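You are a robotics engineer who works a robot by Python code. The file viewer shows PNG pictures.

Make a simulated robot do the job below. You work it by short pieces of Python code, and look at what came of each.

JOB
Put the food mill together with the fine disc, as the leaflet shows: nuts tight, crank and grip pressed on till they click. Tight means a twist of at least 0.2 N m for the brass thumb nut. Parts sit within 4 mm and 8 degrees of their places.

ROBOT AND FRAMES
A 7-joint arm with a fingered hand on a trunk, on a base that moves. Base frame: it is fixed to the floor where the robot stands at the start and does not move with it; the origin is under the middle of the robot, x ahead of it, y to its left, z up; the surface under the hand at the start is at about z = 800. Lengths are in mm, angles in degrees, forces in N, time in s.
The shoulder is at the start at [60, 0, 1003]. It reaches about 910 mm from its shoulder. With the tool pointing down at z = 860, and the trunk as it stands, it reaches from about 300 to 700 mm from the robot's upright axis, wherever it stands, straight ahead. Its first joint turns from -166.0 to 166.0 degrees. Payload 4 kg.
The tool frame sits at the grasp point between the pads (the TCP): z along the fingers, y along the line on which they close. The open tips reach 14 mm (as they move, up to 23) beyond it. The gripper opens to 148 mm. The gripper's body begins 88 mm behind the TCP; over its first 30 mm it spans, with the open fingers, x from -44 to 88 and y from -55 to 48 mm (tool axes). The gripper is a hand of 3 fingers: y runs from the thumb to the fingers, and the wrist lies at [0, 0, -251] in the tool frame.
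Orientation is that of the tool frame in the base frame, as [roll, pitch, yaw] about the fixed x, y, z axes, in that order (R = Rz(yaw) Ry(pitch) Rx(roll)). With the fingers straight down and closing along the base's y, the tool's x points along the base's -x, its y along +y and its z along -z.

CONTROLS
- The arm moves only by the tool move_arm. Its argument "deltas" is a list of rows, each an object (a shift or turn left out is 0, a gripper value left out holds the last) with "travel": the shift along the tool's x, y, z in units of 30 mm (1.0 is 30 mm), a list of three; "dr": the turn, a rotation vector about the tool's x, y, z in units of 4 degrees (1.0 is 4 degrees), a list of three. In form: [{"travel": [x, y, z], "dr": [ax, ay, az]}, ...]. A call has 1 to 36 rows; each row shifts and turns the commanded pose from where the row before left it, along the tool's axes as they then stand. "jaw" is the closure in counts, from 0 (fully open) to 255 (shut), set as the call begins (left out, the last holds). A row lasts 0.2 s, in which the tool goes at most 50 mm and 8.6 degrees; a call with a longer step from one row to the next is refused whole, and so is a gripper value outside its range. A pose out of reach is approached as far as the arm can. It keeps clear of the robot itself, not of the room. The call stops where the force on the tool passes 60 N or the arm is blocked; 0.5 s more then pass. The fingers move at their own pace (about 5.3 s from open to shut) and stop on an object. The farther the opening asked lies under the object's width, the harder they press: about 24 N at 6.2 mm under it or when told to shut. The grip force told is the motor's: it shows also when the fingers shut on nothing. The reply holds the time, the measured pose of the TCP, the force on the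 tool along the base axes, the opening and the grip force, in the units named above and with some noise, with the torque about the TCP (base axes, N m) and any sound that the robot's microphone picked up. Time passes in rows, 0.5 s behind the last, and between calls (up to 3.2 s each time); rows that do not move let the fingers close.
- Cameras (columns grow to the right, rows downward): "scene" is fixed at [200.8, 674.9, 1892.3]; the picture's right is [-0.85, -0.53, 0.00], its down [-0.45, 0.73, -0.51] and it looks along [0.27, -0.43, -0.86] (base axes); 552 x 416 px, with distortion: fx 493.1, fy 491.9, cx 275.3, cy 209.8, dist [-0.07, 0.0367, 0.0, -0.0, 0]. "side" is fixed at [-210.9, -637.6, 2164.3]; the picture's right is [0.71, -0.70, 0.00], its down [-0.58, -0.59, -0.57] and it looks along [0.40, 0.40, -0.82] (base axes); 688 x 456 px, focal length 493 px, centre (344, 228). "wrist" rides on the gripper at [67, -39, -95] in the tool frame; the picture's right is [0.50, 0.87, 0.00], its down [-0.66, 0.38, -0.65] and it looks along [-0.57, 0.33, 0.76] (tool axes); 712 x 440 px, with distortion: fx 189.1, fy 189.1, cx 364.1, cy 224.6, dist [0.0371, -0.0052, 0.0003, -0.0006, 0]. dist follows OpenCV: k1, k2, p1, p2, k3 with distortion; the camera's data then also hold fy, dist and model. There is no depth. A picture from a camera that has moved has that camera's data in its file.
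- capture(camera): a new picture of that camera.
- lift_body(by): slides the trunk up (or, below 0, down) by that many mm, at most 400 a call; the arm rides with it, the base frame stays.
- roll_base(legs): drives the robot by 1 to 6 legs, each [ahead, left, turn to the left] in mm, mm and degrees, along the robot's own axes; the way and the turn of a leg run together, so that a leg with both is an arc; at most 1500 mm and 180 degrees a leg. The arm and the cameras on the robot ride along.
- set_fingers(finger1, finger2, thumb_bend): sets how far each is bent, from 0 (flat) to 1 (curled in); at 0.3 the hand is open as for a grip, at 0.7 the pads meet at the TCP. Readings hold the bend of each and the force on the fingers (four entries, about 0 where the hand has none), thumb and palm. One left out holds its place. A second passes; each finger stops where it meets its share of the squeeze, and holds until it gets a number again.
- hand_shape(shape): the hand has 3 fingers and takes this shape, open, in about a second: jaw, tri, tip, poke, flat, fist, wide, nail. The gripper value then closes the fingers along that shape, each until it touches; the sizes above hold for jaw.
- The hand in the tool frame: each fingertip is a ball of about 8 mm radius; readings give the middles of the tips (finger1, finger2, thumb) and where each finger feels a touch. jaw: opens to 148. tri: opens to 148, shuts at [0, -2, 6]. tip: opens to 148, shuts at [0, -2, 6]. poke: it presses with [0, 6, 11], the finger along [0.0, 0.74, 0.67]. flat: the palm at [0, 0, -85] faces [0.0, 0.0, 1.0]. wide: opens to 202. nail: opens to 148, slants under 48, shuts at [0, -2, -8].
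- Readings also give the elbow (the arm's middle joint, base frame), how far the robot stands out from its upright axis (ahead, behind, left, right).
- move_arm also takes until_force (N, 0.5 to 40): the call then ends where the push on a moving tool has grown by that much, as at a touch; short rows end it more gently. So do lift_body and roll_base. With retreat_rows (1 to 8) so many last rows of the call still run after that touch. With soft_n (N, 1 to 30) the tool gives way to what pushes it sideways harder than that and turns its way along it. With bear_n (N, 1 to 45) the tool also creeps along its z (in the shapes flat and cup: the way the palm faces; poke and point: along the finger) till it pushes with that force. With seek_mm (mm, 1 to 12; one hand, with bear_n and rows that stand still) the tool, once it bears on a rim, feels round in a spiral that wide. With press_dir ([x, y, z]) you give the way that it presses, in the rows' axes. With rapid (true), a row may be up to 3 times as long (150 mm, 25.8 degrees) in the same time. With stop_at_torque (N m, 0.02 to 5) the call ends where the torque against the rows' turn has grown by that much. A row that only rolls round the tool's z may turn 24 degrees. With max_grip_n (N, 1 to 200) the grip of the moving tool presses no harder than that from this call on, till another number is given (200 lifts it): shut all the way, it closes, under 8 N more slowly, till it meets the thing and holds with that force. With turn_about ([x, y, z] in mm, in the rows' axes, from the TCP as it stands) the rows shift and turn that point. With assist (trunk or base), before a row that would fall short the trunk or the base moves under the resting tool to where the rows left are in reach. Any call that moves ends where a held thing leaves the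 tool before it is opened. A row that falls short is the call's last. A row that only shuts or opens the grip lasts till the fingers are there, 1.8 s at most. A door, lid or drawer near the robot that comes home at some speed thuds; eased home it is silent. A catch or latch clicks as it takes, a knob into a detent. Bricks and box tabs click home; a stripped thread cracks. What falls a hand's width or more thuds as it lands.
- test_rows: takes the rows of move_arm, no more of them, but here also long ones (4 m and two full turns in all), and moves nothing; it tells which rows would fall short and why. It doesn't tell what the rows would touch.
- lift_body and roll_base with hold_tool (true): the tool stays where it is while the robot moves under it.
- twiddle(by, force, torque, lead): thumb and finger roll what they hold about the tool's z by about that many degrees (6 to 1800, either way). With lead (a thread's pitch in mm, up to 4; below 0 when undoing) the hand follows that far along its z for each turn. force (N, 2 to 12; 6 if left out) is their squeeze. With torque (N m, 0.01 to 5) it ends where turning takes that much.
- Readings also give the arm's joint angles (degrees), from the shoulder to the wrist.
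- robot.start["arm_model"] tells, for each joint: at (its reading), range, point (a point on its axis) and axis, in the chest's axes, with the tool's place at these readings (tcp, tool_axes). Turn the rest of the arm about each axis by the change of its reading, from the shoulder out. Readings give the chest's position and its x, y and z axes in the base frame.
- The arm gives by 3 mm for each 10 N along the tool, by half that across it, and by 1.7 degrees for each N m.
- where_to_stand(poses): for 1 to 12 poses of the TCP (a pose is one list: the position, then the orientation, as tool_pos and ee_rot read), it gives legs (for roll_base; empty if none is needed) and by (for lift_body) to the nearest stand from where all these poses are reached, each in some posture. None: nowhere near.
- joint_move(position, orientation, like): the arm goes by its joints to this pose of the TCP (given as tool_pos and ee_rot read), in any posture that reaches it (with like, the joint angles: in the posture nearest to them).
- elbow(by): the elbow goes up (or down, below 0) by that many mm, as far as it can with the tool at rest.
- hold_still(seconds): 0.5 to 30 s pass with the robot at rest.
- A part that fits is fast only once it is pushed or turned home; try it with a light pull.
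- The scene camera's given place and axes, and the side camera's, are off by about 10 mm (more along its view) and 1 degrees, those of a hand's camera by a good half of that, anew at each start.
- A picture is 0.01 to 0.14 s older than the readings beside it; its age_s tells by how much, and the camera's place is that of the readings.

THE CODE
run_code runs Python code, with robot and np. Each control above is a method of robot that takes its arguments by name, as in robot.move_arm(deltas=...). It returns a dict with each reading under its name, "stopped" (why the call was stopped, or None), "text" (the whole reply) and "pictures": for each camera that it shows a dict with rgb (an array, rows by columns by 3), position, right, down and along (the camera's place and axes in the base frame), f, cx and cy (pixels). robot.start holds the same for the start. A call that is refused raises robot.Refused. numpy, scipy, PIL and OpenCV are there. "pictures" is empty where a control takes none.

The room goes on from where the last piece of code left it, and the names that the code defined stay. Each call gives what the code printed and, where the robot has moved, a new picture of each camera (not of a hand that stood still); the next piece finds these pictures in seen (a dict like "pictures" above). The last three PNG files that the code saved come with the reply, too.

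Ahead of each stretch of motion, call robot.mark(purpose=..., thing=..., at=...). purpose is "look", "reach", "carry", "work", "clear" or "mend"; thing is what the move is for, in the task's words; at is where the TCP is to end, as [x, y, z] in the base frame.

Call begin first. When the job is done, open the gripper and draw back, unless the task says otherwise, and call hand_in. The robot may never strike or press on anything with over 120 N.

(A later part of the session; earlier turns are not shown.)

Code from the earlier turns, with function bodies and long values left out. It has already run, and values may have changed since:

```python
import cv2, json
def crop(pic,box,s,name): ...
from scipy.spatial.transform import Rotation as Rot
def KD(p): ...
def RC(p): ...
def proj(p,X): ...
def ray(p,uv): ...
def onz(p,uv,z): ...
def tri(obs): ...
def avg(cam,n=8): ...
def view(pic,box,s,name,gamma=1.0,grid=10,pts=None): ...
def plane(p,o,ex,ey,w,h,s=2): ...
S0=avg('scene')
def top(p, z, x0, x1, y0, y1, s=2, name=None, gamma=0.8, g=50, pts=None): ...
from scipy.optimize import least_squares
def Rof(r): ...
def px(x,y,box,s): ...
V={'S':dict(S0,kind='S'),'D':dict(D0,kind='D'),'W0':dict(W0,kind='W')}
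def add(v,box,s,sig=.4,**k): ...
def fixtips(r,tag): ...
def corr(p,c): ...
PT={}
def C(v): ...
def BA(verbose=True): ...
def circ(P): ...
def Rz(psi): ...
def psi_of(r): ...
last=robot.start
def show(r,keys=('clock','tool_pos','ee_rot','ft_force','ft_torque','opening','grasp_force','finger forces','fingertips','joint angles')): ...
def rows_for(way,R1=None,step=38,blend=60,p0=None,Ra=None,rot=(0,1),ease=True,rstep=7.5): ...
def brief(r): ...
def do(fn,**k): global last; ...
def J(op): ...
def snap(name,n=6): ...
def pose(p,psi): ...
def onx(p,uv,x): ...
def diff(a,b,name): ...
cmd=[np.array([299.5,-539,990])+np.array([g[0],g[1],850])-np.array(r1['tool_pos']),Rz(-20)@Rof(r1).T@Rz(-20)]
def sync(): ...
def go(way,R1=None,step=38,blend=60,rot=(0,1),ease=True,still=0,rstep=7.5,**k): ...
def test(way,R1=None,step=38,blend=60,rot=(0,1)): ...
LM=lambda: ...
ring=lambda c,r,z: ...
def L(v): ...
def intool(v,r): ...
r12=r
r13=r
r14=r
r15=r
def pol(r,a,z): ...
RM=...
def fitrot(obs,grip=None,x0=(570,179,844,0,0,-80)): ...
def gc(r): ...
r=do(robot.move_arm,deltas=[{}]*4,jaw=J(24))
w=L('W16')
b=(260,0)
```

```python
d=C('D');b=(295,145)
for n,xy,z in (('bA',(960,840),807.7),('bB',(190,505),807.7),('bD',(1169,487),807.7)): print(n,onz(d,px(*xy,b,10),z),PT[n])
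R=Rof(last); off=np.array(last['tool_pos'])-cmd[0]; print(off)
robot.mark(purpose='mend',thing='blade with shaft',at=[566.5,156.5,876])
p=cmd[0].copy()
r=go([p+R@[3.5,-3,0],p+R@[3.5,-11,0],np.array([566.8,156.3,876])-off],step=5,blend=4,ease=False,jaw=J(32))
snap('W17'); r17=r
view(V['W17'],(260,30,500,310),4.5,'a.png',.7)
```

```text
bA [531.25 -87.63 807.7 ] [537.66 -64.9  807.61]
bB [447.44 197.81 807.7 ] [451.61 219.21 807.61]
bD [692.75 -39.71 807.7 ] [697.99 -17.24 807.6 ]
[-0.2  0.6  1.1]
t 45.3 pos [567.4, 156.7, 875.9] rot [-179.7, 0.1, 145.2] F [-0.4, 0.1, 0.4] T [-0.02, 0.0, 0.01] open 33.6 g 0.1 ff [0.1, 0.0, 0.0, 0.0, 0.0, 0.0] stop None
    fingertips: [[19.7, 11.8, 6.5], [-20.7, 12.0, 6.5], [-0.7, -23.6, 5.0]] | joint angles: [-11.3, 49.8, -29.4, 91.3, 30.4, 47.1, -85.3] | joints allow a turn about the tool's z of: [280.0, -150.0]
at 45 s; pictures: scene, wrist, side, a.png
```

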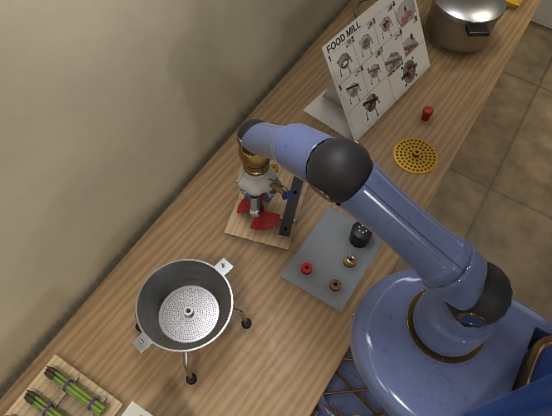

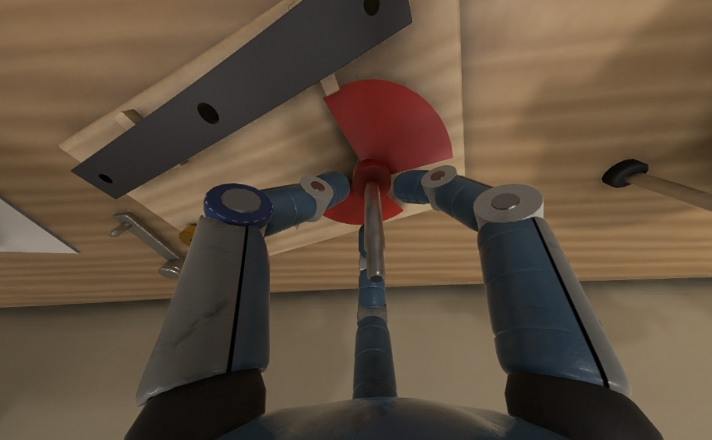

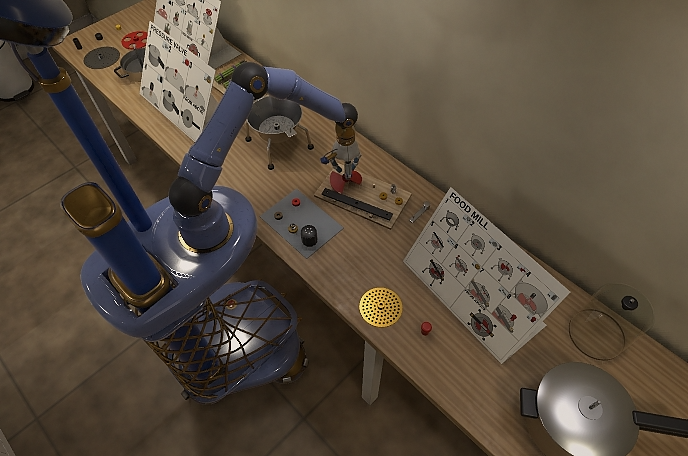

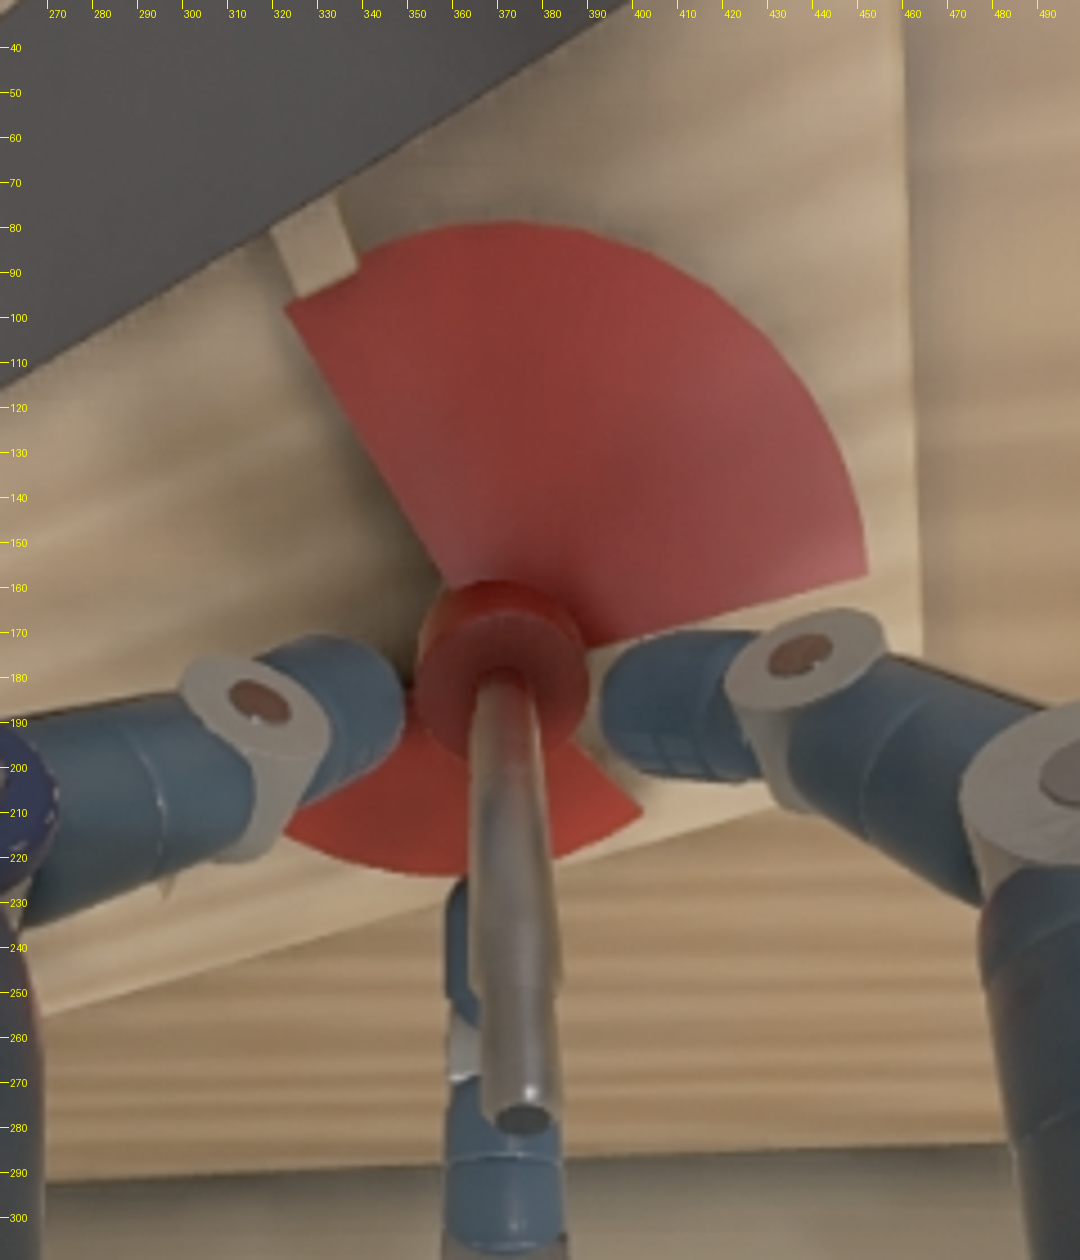

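```python
w=L('W17');b=(260,30);x,Rr=fitrot([(w,n,np.array(px(*xy,b,4.5))) for n,xy in dict(top=(523,1119),k2=(644,813),k3=(869,574),k4=(284,308),rh=(505,690)).items()],x0=(567,157,844,0,0,-80))
for z in (819,821):
  for xy in [(301,299),(360,269)]:
    q=onz(w,px(*xy,b,4.5),z);v=q-x[:3];print(z,q,np.hypot(*v[:2]),np.degrees(np.arctan2(v[1],v[0]))%360)
print('board az',np.degrees(np.arctan2(197.81+87.63,447.44-531.25)),np.degrees(np.arctan2(219.21+64.9,451.61-537.66)))
top(w,817,490,600,110,220,9,'a.png',g=10,gamma=.6)
```

```text
hub [566.37 156.69 843.73] axis [ 0.25 -0.21 57.3 ] yaw -78.1 cost 3.4 k4 [516.41 128.1  814.35] pin [566.22 156.8  811.73]
819 [515.   131.21 819.  ] 57.3391143258289 206.37917127108508
819 [512.29 140.33 819.  ] 56.49291139230322 196.83005005659658
821 [514.78 131.57 821.  ] 57.373635988784265 205.9628473768041
821 [512.11 140.57 821.  ] 56.59599598472583 196.5484776759379
board az 106.36312888719578 106.85028252852108
at 45 s; pictures: a.png
```

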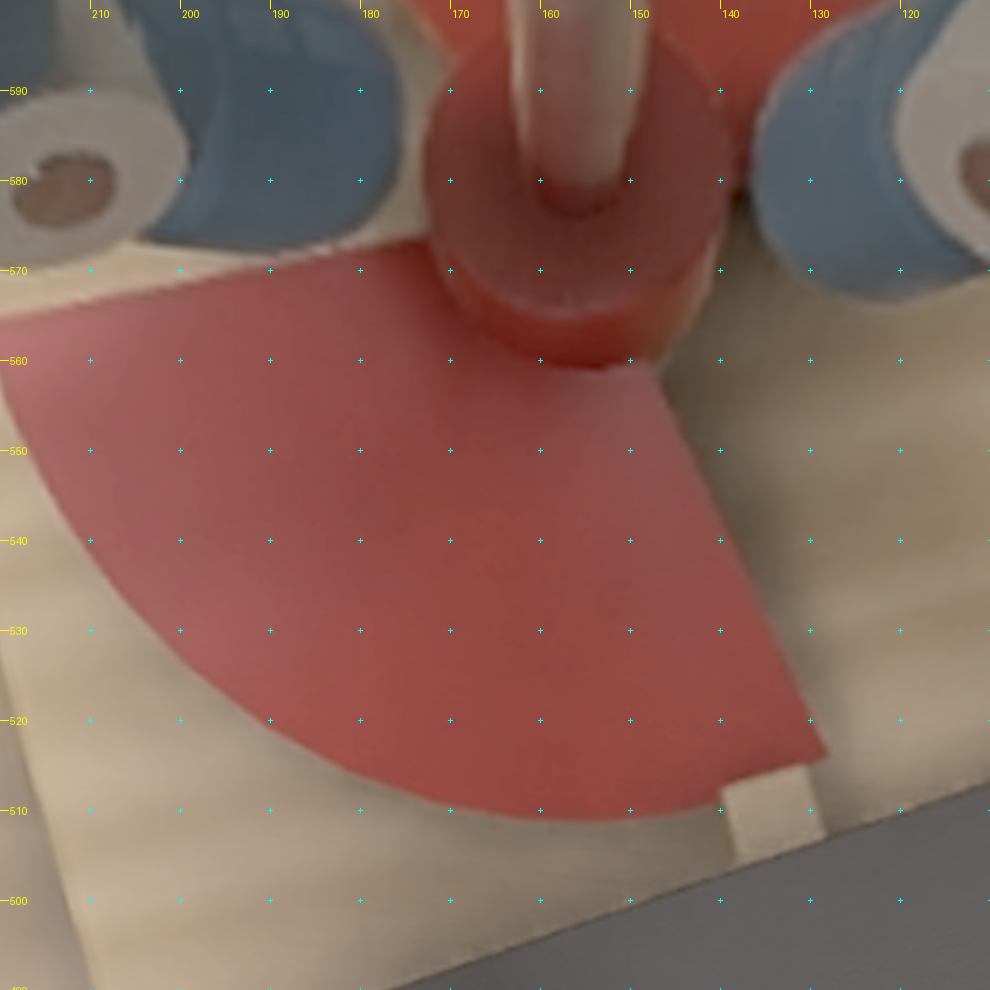

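```python
robot.mark(purpose='reach',thing='blade with shaft',at=[566,155.8,874])
r=go([cmd[0]+[-1.4,-.9,-2]],still=8,jaw=255,max_grip_n=13)
snap('W18'); r18=r
robot.mark(purpose='carry',thing='blade with shaft',at=[530,480,946])
r=go([cmd[0]+[.5,.2,10]],step=2.5,ease=False,until_force=3.5,still=3)
snap('W19'); r19=r
view(V['W19'],(260,30,500,310),4.5,'a.png',.7)
```

```text
t 47.4 pos [565.8, 154.6, 873.1] rot [-179.7, 0.1, 145.2] F [0.8, -0.2, -0.5] T [0.02, -0.01, -0.01] open 8.1 g 8.9 ff [8.9, 8.5, 0.1, 0.0, 8.7, 0.0] stop None
    mean force: [0.04, 0.09, 0.25] | fingertips: [[7.7, 5.1, 6.1], [-8.9, 5.0, 4.5], [-0.4, -10.7, 5.5]] | touch: [[4.5, 2.3, 5.8], [-4.9, 1.6, 5.1], [-0.5, -5.9, 5.4]] | joint angles: [-11.1, 50.0, -29.2, 91.5, 30.5, 46.7, -85.6] | joints allow a turn about the tool's z of: [280.0, -150.0]
t 49.2 pos [566.7, 155.6, 883.2] rot [-179.7, 0.1, 145.2] F [0.3, 0.0, -1.6] T [0.01, -0.01, -0.02] open 8.2 g 12.9 ff [10.5, 10.3, 0.0, 0.0, 11.0, 0.0] stop None
    mean force: [-0.17, 0.17, -1.19] | fingertips: [[7.2, 3.5, 5.5], [-8.9, 5.0, 4.5], [-0.4, -10.7, 5.5]] | touch: [[4.0, 0.5, 5.6], [-3.5, 2.6, 5.1], [-0.4, -5.9, 4.6]] | joint angles: [-11.4, 49.0, -29.6, 91.4, 29.8, 47.8, -85.1] | joints allow a turn about the tool's z of: [280.0, -150.0]
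at 49 s; pictures: scene, wrist, side, a.png
```

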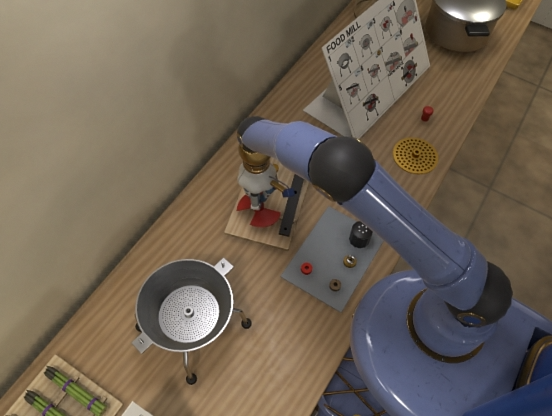

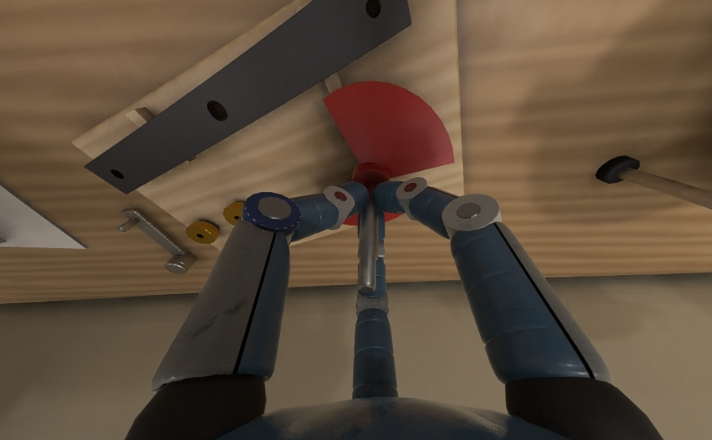

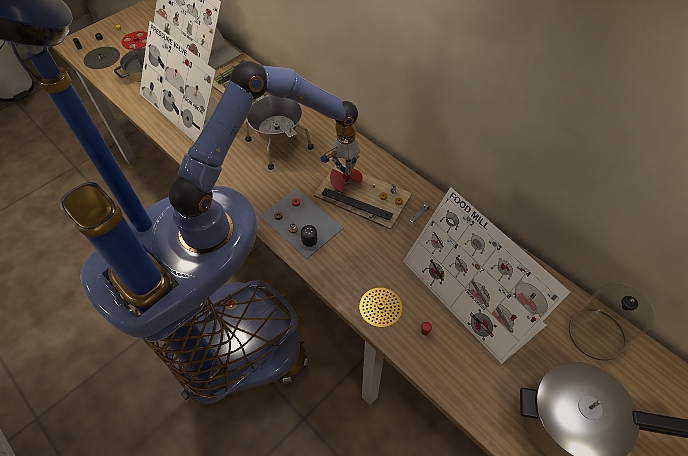

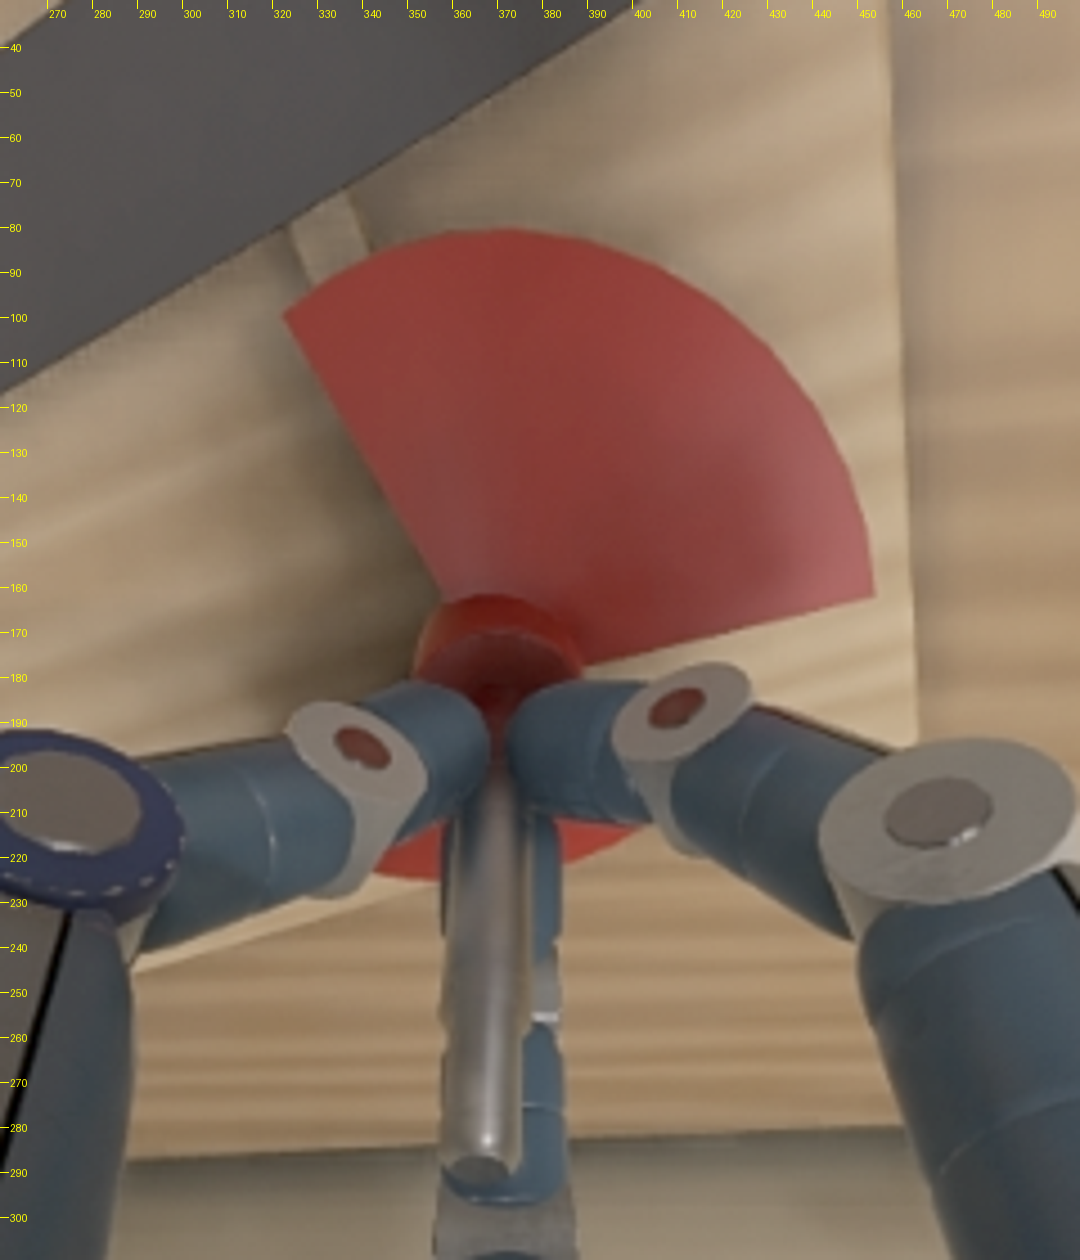

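```python
r=go([cmd[0]+[0,0,15]],step=5,ease=False,until_force=2.5)
if not r['stopped']:
    r=go([[566,158,1060],[530,480,1065],[530,480,985]],Rz(-57),step=34,blend=70,rot=(.1,.8))
    snap('W20'); r20=r; V['S8']=dict(avg('scene'),kind='S')
    view(V['W20'],(260,30,500,310),4.5,'a.png',.8,pts=proj(L('W20'),[[530,480,897]]))
    view(V['W20'],(0,0,712,440),2.2,'b.png',.8,50,pts=proj(L('W20'),LM()))
    view(V['S8'],(120,245,270,395),7,'c.png',0.8)
```

```text
t 50.2 pos [568.2, 155.1, 899.8] rot [-179.7, 0.2, 145.2] F [0.0, -0.4, -1.3] T [0.03, 0.02, 0.02] open 8.2 g 13.5 ff [10.4, 10.5, 0.0, 0.0, 11.2, 0.0] stop None
    fingertips: [[7.2, 3.5, 5.5], [-8.9, 5.0, 4.5], [-0.4, -10.7, 5.5]] | touch: [[4.5, 0.5, 5.9], [-5.2, 2.0, 5.0], [-0.4, -5.9, 4.8]] | joint angles: [-12.6, 47.8, -31.7, 91.2, 30.3, 49.8, -85.5] | joints allow a turn about the tool's z of: [280.0, -150.0]
t 54.3 pos [530.2, 478.6, 985.1] rot [-179.9, 0.2, 123.2] F [0.7, -0.6, -1.9] T [0.0, 0.02, -0.01] open 7.9 g 13.3 ff [10.3, 10.2, 0.0, 0.0, 12.0, 0.1] stop None
    fingertips: [[8.6, 4.6, 6.3], [-8.9, 5.0, 4.5], [-0.4, -10.7, 5.5]] | touch: [[4.0, 0.6, 5.8], [-5.3, 1.4, 5.1], [0.6, -6.8, 4.9]] | joint angles: [-51.0, 43.1, -36.9, 84.0, 27.4, 62.1, -24.3] | joints allow a turn about the tool's z of: [220.0, -200.0]
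at 54 s; pictures: scene, wrist, side, a.png, b.png, c.png
```

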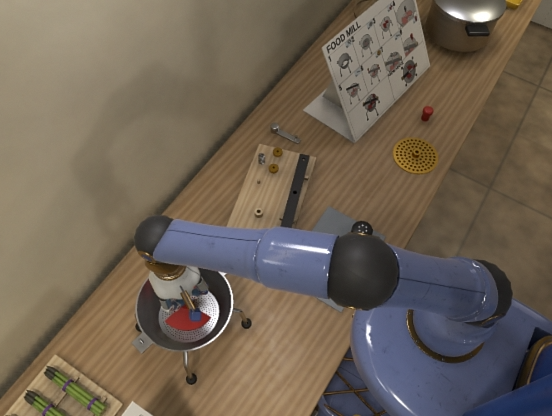

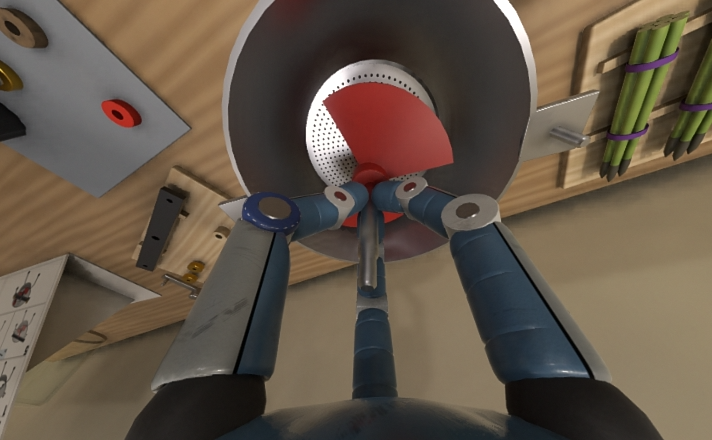

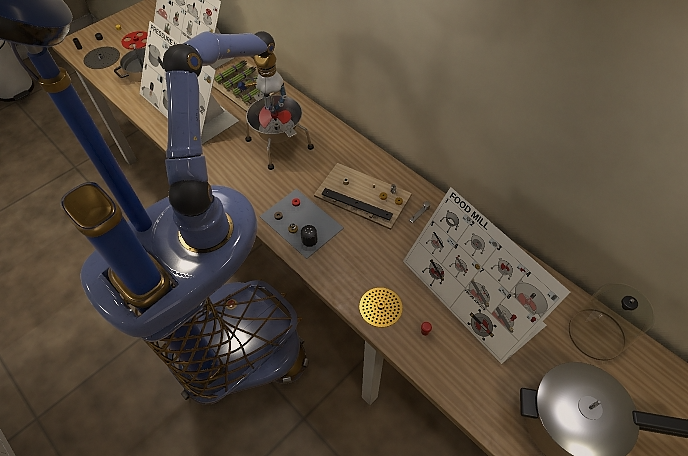

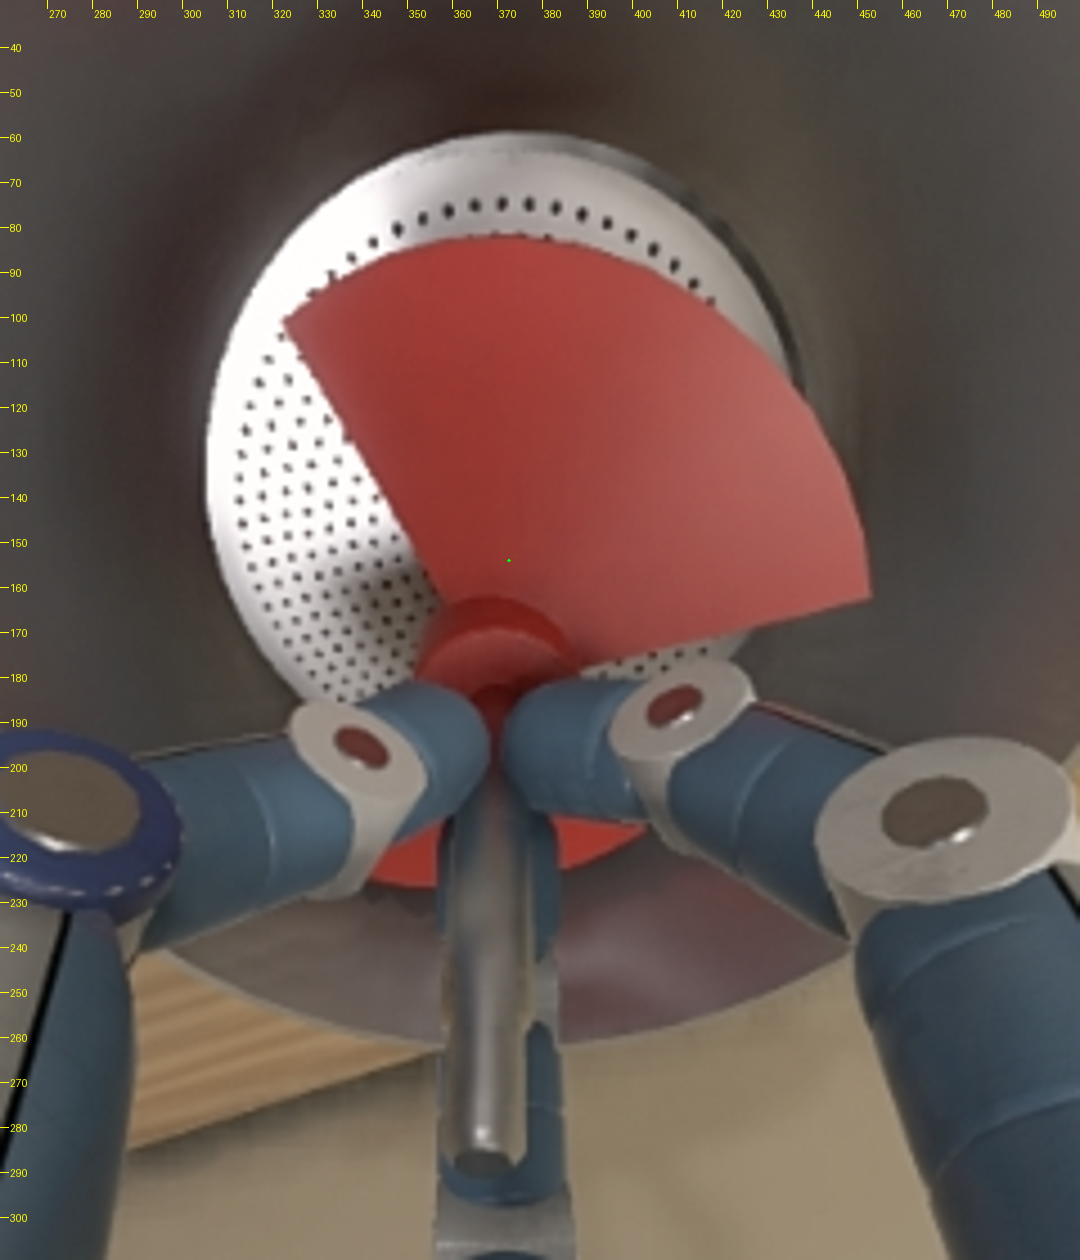

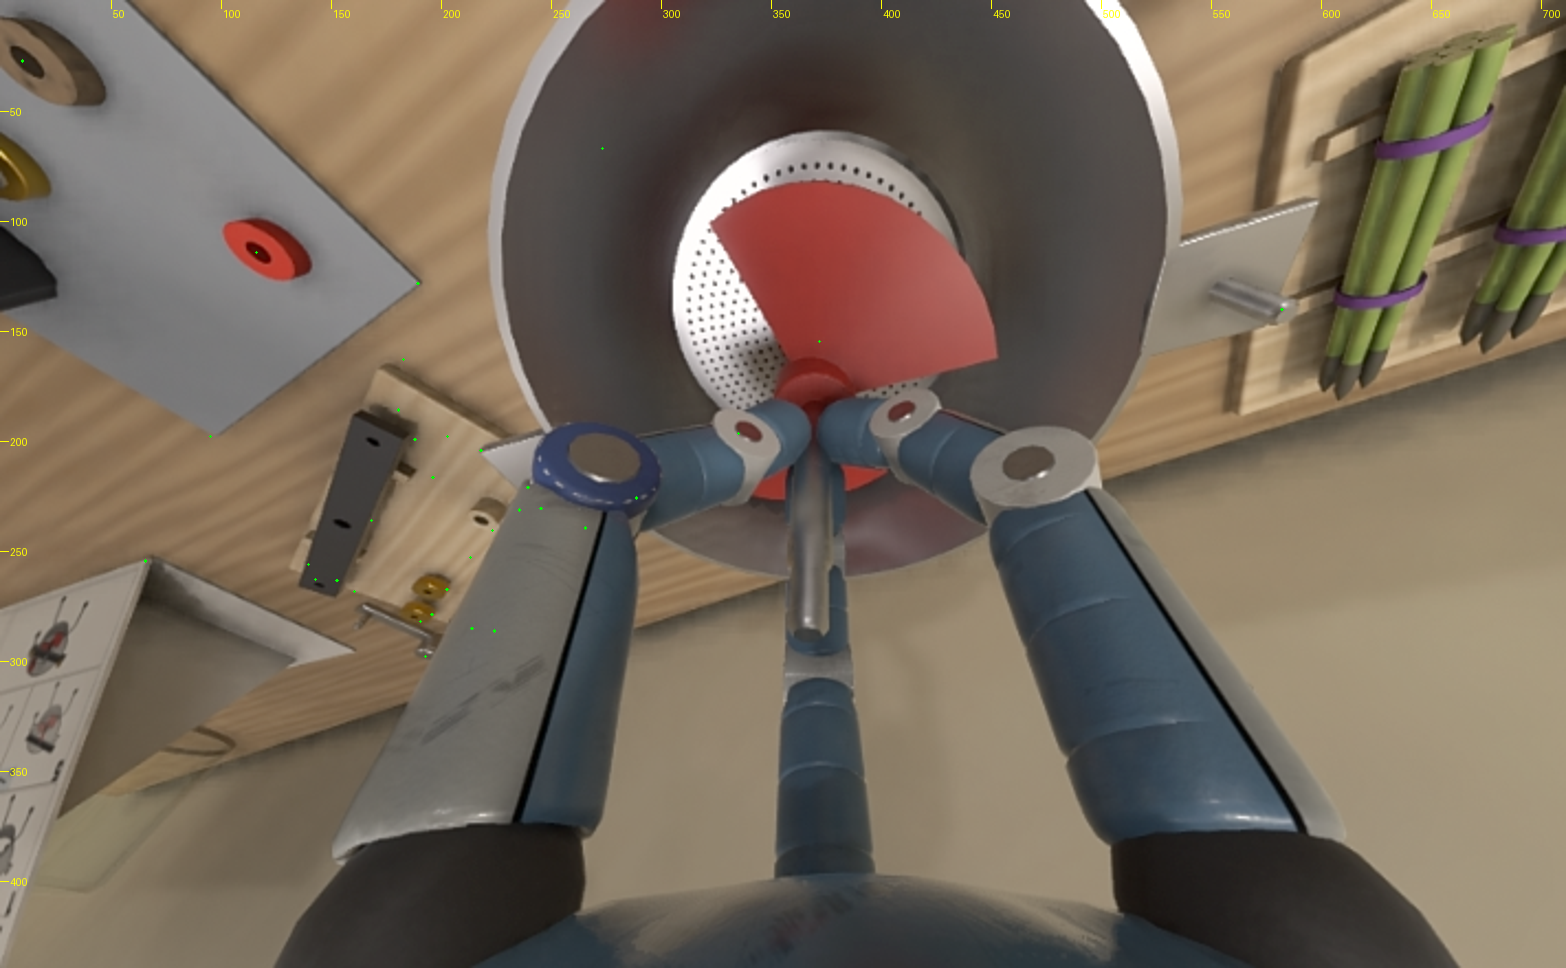

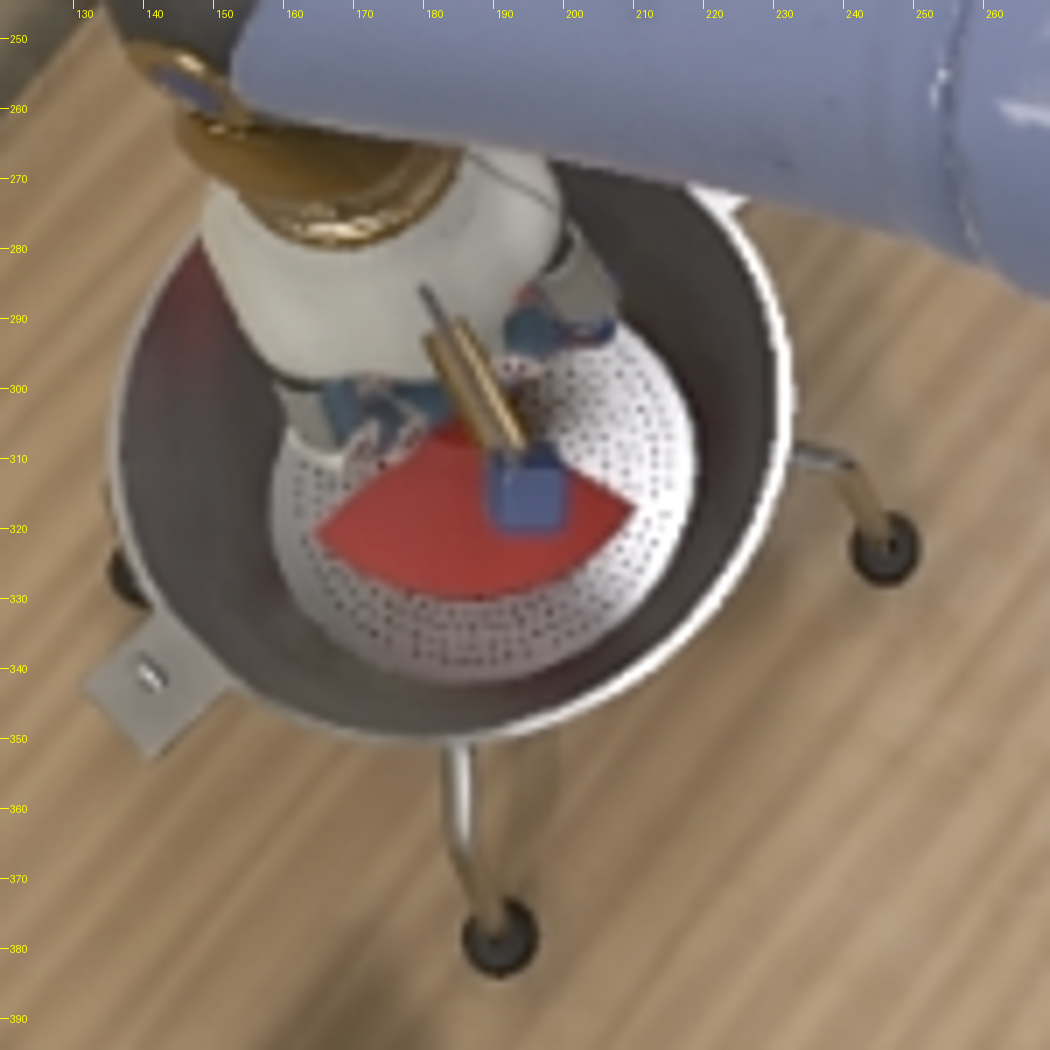

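```python
w=L('W20');b=(260,30)
x,Rr=fitrot([(w,n,np.array(px(*xy,b,4.5))) for n,xy in dict(top=(482,1163),k3=(873,598),k4=(282,319)).items()],gc(r20),x0=(530,479,955,0,0,-100))
print(gc(r20))
print('rim',circ([onz(w,px(x_,y,(0,0),2.2),947.8) for x_,y in [(502,235),(1169,215),(606,0),(1086,0),(551,423),(780,574),(860,574),(985,525)]]))
print('dots',circ([onz(w,px(x_,y,b,4.5),881) for x_,y in [(502,203),(398,228),(239,500),(259,382),(342,698),(272,623),(694,284),(631,235),(703,651)]]))
print('st2',onz(w,px(1286,310,(0,0),2.2),968.2))
w=L('W9');print('hub9',onz(w,px(760,487,(130,0),3.2),897))
```

```text
hub [529.14 476.25 956.61] axis [-1.76 -1.4  57.26] yaw -100.5 cost 7.2 k4 [473.08 469.47 925.2 ] pin [530.13 477.03 924.64]
[529.31 476.95 979.84]
rim (array([529.33, 480.  ]), np.float64(96.73), np.float64(1.1))
dots (array([529.82, 478.44]), np.float64(57.41), np.float64(0.34))
st2 [550.12 591.35 968.2 ]
hub9 [530.04 480.69 897.  ]
at 54 s; pictures: none, as the robot has not moved
```

```python
p=cmd[0]+[-.3,1.8,0]
r=go([[p[0],p[1],970],[p[0],p[1],939]],step=4,blend=3,ease=False,until_force=3.5)
snap('W21'); r21=r
view(V['W21'],(260,30,500,310),4.5,'a.png',.8,pts=proj(L('W21'),[[530,480,897],[530,480,917],[530,480,997]]))
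```

```text
t 56.4 pos [529.0, 481.8, 960.5] rot [180.0, 0.2, 123.2] F [0.8, 0.4, 0.5] T [-0.02, 0.0, -0.01] open 8.5 g 13.2 ff [11.4, 11.5, 0.0, 0.0, 13.2, 0.0] stop stopped in row 8: the force on the tool changed by as much as was asked; the commanded pose now lies on the row's line, as far along as the tool got
    fingertips: [[8.0, 4.0, 5.6], [-8.6, 4.8, 4.8], [-0.4, -10.7, 5.5]] | touch: [[3.7, 0.6, 5.3], [-4.6, 1.1, 4.7], [-0.4, -6.0, 4.5]] | joint angles: [-50.5, 45.1, -35.4, 84.5, 28.2, 59.4, -24.3] | joints allow a turn about the tool's z of: [220.0, -200.0] | stopped in row 8: the force on the tool changed by as much as was asked; the commanded pose now lies on the row's line, as far along as the tool got
at 56 s; pictures: scene, wrist, side, a.png
```

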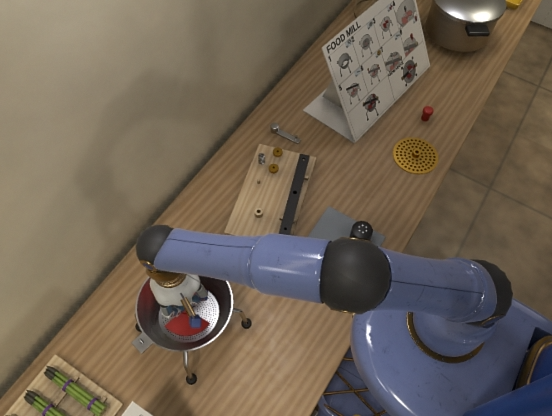

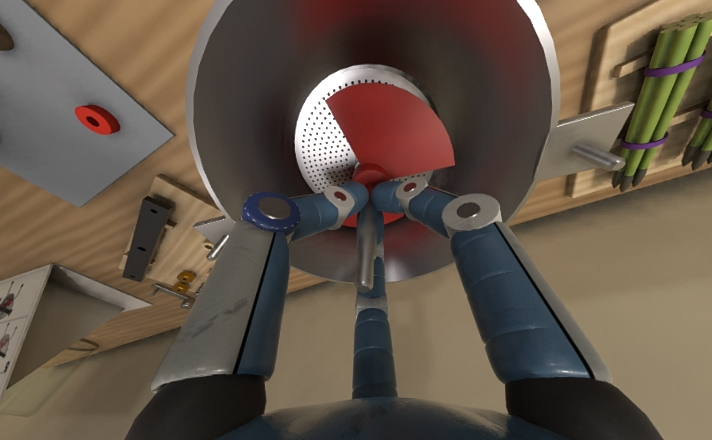

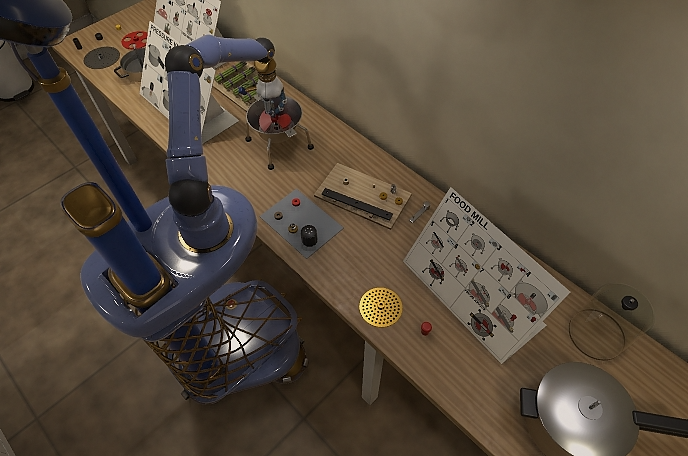

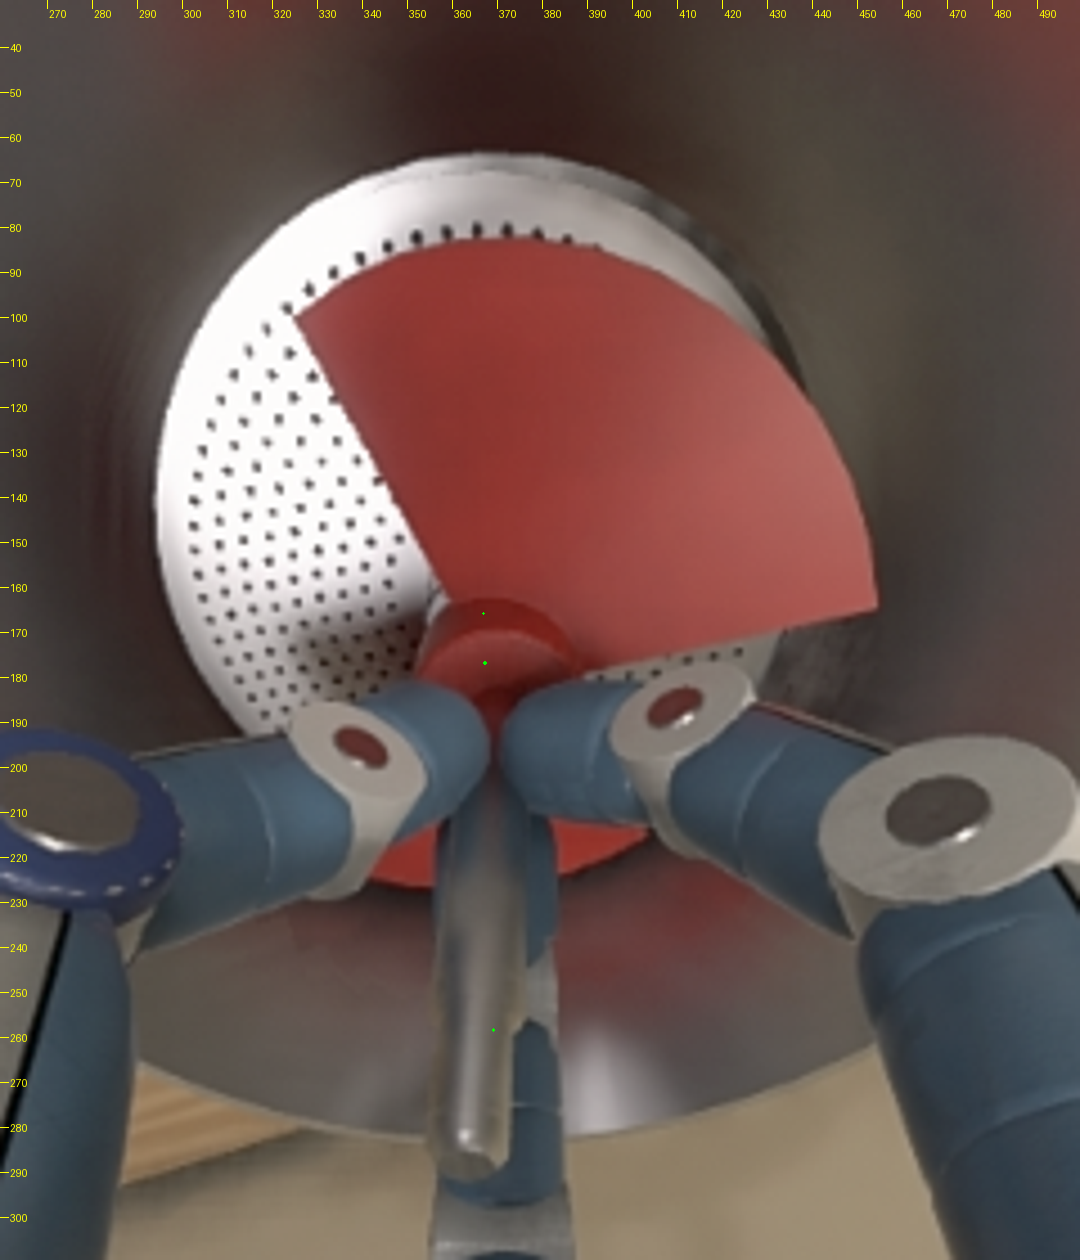

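```python
w=L('W21');b=(260,30)
x,Rr=fitrot([(w,n,np.array(px(*xy,b,4.5))) for n,xy in dict(top=(468,1166),k3=(879,607),k4=(293,316)).items()],gc(r21),x0=(530,479,935,0,0,-100))
print(gc(r21))
for z in (879,881):print('dots',circ([onz(w,px(x_,y,b,4.5),z) for x_,y in [(477,230),(387,246),(287,308),(221,400),(194,526),(209,622),(265,714),(738,652),(567,240)]]))
print('st2',onz(w,(618,164),968.2))
view(V['W21'],(335,145,405,195),16,'a.png',.8,pts=proj(w,np.r_[ring([529.8,478.6],10.9,897),ring([529.8,478.6],10.9,881)]))
```

```text
hub [529.77 481.73 935.31] axis [-3.9  -1.21 57.15] yaw -101.8 cost 1.3 k4 [474.75 476.17 901.86] pin [531.95 482.4  903.39]
[528.23 480.58 955.67]
dots (array([531.92, 478.65]), np.float64(58.09), np.float64(0.15))
dots (array([531.18, 479.  ]), np.float64(57.42), np.float64(0.15))
st2 [552.44 592.49 968.2 ]
at 56 s; pictures: a.png
```

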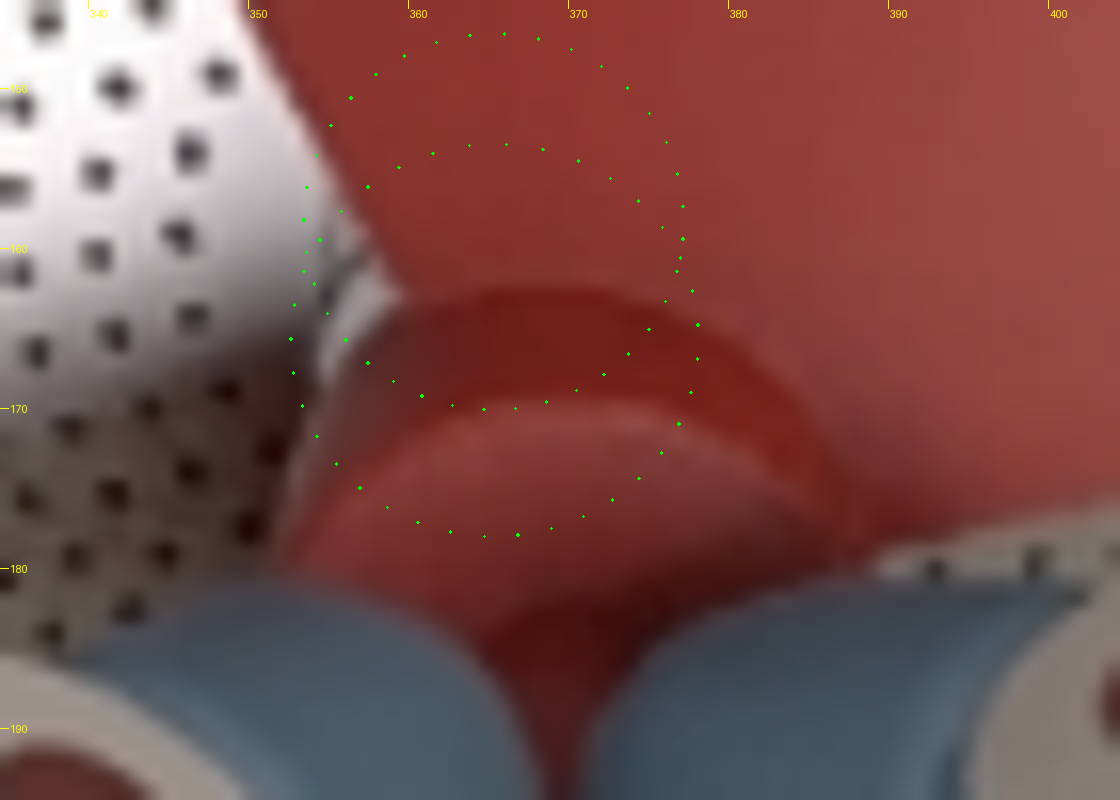

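```python
p=cmd[0].copy()
r=go([p+[-.3,-1,1.5],p+[-.7,-3,1.5],p+[-.7,-3,-20]],step=2.5,blend=1,ease=False,until_force=3.5)
snap('W22'); r22=r
view(V['W22'],(260,30,500,310),4.5,'a.png',.8,pts=proj(L('W22'),[[530,480,897],[530,480,917],[530,480,997]]))
```

```text
t 57.9 pos [530.3, 478.9, 960.7] rot [180.0, 0.2, 123.2] F [0.4, 0.4, -0.1] T [-0.01, -0.03, -0.04] open 8.6 g 13.1 ff [10.9, 10.9, 0.0, 0.0, 13.7, 0.0] stop stopped in row 5: the force on the tool changed by as much as was asked; the commanded pose now lies on the row's line, as far along as the tool got
    fingertips: [[8.0, 4.0, 5.6], [-8.6, 4.8, 4.8], [-0.4, -10.7, 5.5]] | touch: [[3.4, 1.1, 4.5], [-5.2, 0.9, 5.4], [0.0, -5.2, 5.2]] | joint angles: [-50.2, 44.8, -35.3, 85.1, 28.1, 59.1, -24.7] | joints allow a turn about the tool's z of: [220.0, -200.0] | stopped in row 5: the force on the tool changed by as much as was asked; the commanded pose now lies on the row's line, as far along as the tool got
at 58 s; pictures: scene, wrist, side, a.png
```

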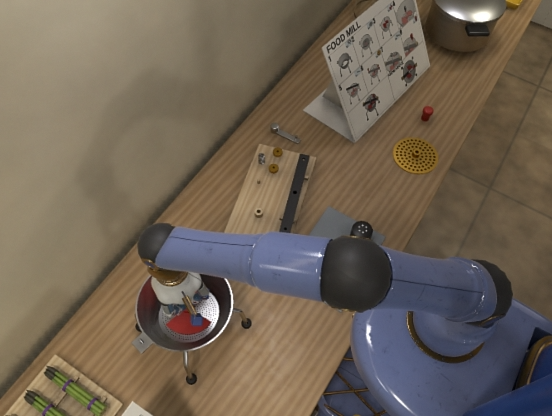

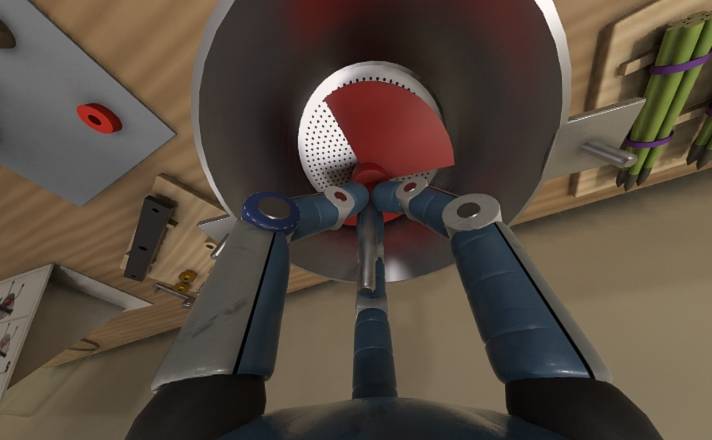

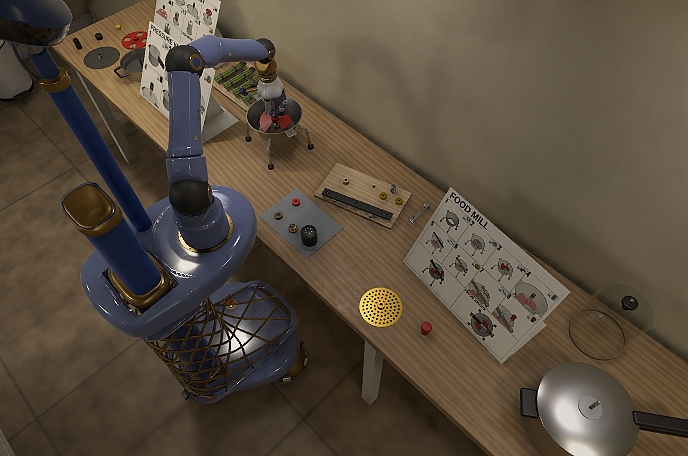

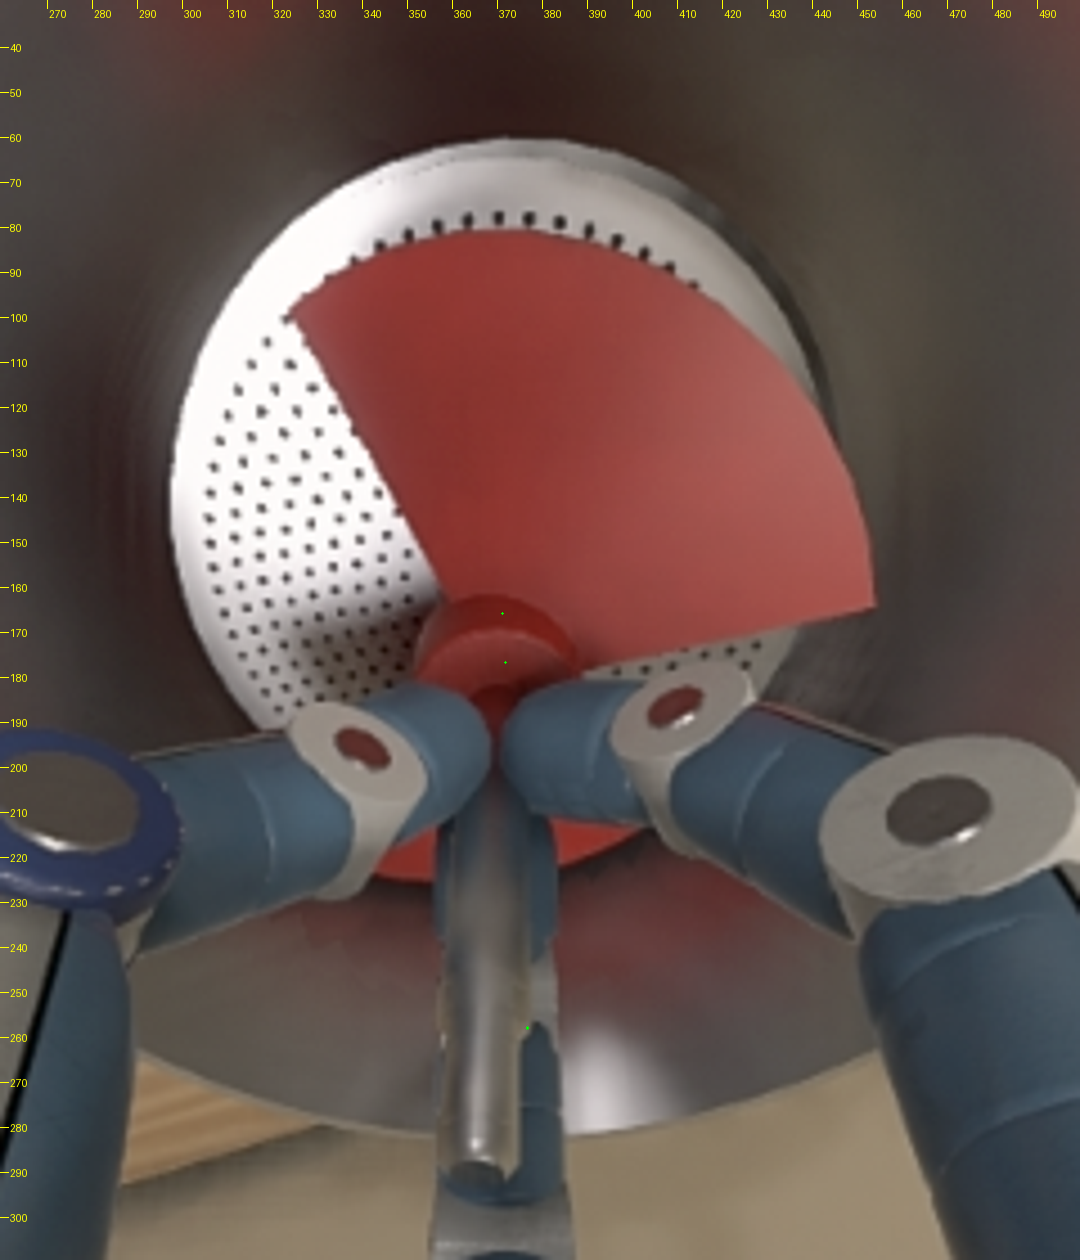

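```python
w=L('W22');b=(260,30)
x,Rr=fitrot([(w,n,np.array(px(*xy,b,4.5))) for n,xy in dict(top=(479,1174),k3=(877,605),k4=(288,310)).items()],gc(r22),x0=(530,479,935,0,0,-100))
print(gc(r22))
for z in (881,):print('dots',circ([onz(w,px(x_,y,b,4.5),z) for x_,y in [(498,218),(408,235),(267,342),(227,415),(209,518),(224,613),(279,709),(756,645),(616,240),(669,267)]]))
print('st2',onz(w,(631,159),968.2))
V['S9']=dict(avg('scene'),kind='S');V['D9']=dict(avg('side'),kind='D')
def shift(a,b_,box):
    f=lambda p:cv2.GaussianBlur(cv2.cvtColor(p['rgb'],cv2.COLOR_RGB2GRAY).astype(np.float32),(0,0),.7)[box[1]:box[3],box[0]:box[2]]
    M=np.eye(2,3,dtype=np.float32)
    try: cc,M=cv2.findTransformECC(f(a),f(b_),M,cv2.MOTION_TRANSLATION,(3,100,1e-6),None,1)
    except Exception as e: return None
    return M[:,2].round(2),round(cc,3)
for k in('S3','S8','S9'): print(k,[shift(S0,V[k],bx) for bx in[(181,366,201,388),(238,315,256,333),(128,336,146,356)]])
view(V['S9'],(150,265,235,350),12,'b.png',0.8)
view(V['D9'],(240,80,310,150),14,'c.png',0.7)
view(V['W22'],(0,0,712,440),2.2,'a.png',.8,50,pts=proj(w,[PT[n] for n in('mA','mB','red','st1','st2','e1b','lf2')]))
```

```text
hub [529.6  478.61 932.1 ] axis [ 0.11 -2.9  57.23] yaw -101.2 cost 4.4 k4 [472.45 473.29 902.41] pin [529.54 480.23 900.14]
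[530.22 477.8  955.67]
dots (array([529.78, 479.47]), np.float64(57.51), np.float64(0.1))
st2 [550.56 593.56 968.2 ]
S3 [(array([-0.02, -0.02], dtype=float32), 1.0), (array([-0.01,  0.  ], dtype=float32), 1.0), (array([-0.01, -0.  ], dtype=float32), 0.999)]
S8 [(array([-0.  ,  0.01], dtype=float32), 0.999), (array([-0.02,  0.01], dtype=float32), 1.0), None]
S9 [(array([-0.02, -0.01], dtype=float32), 0.999), (array([0., 0.], dtype=float32), 0.999), None]
at 58 s; pictures: b.png, c.png, a.png
```

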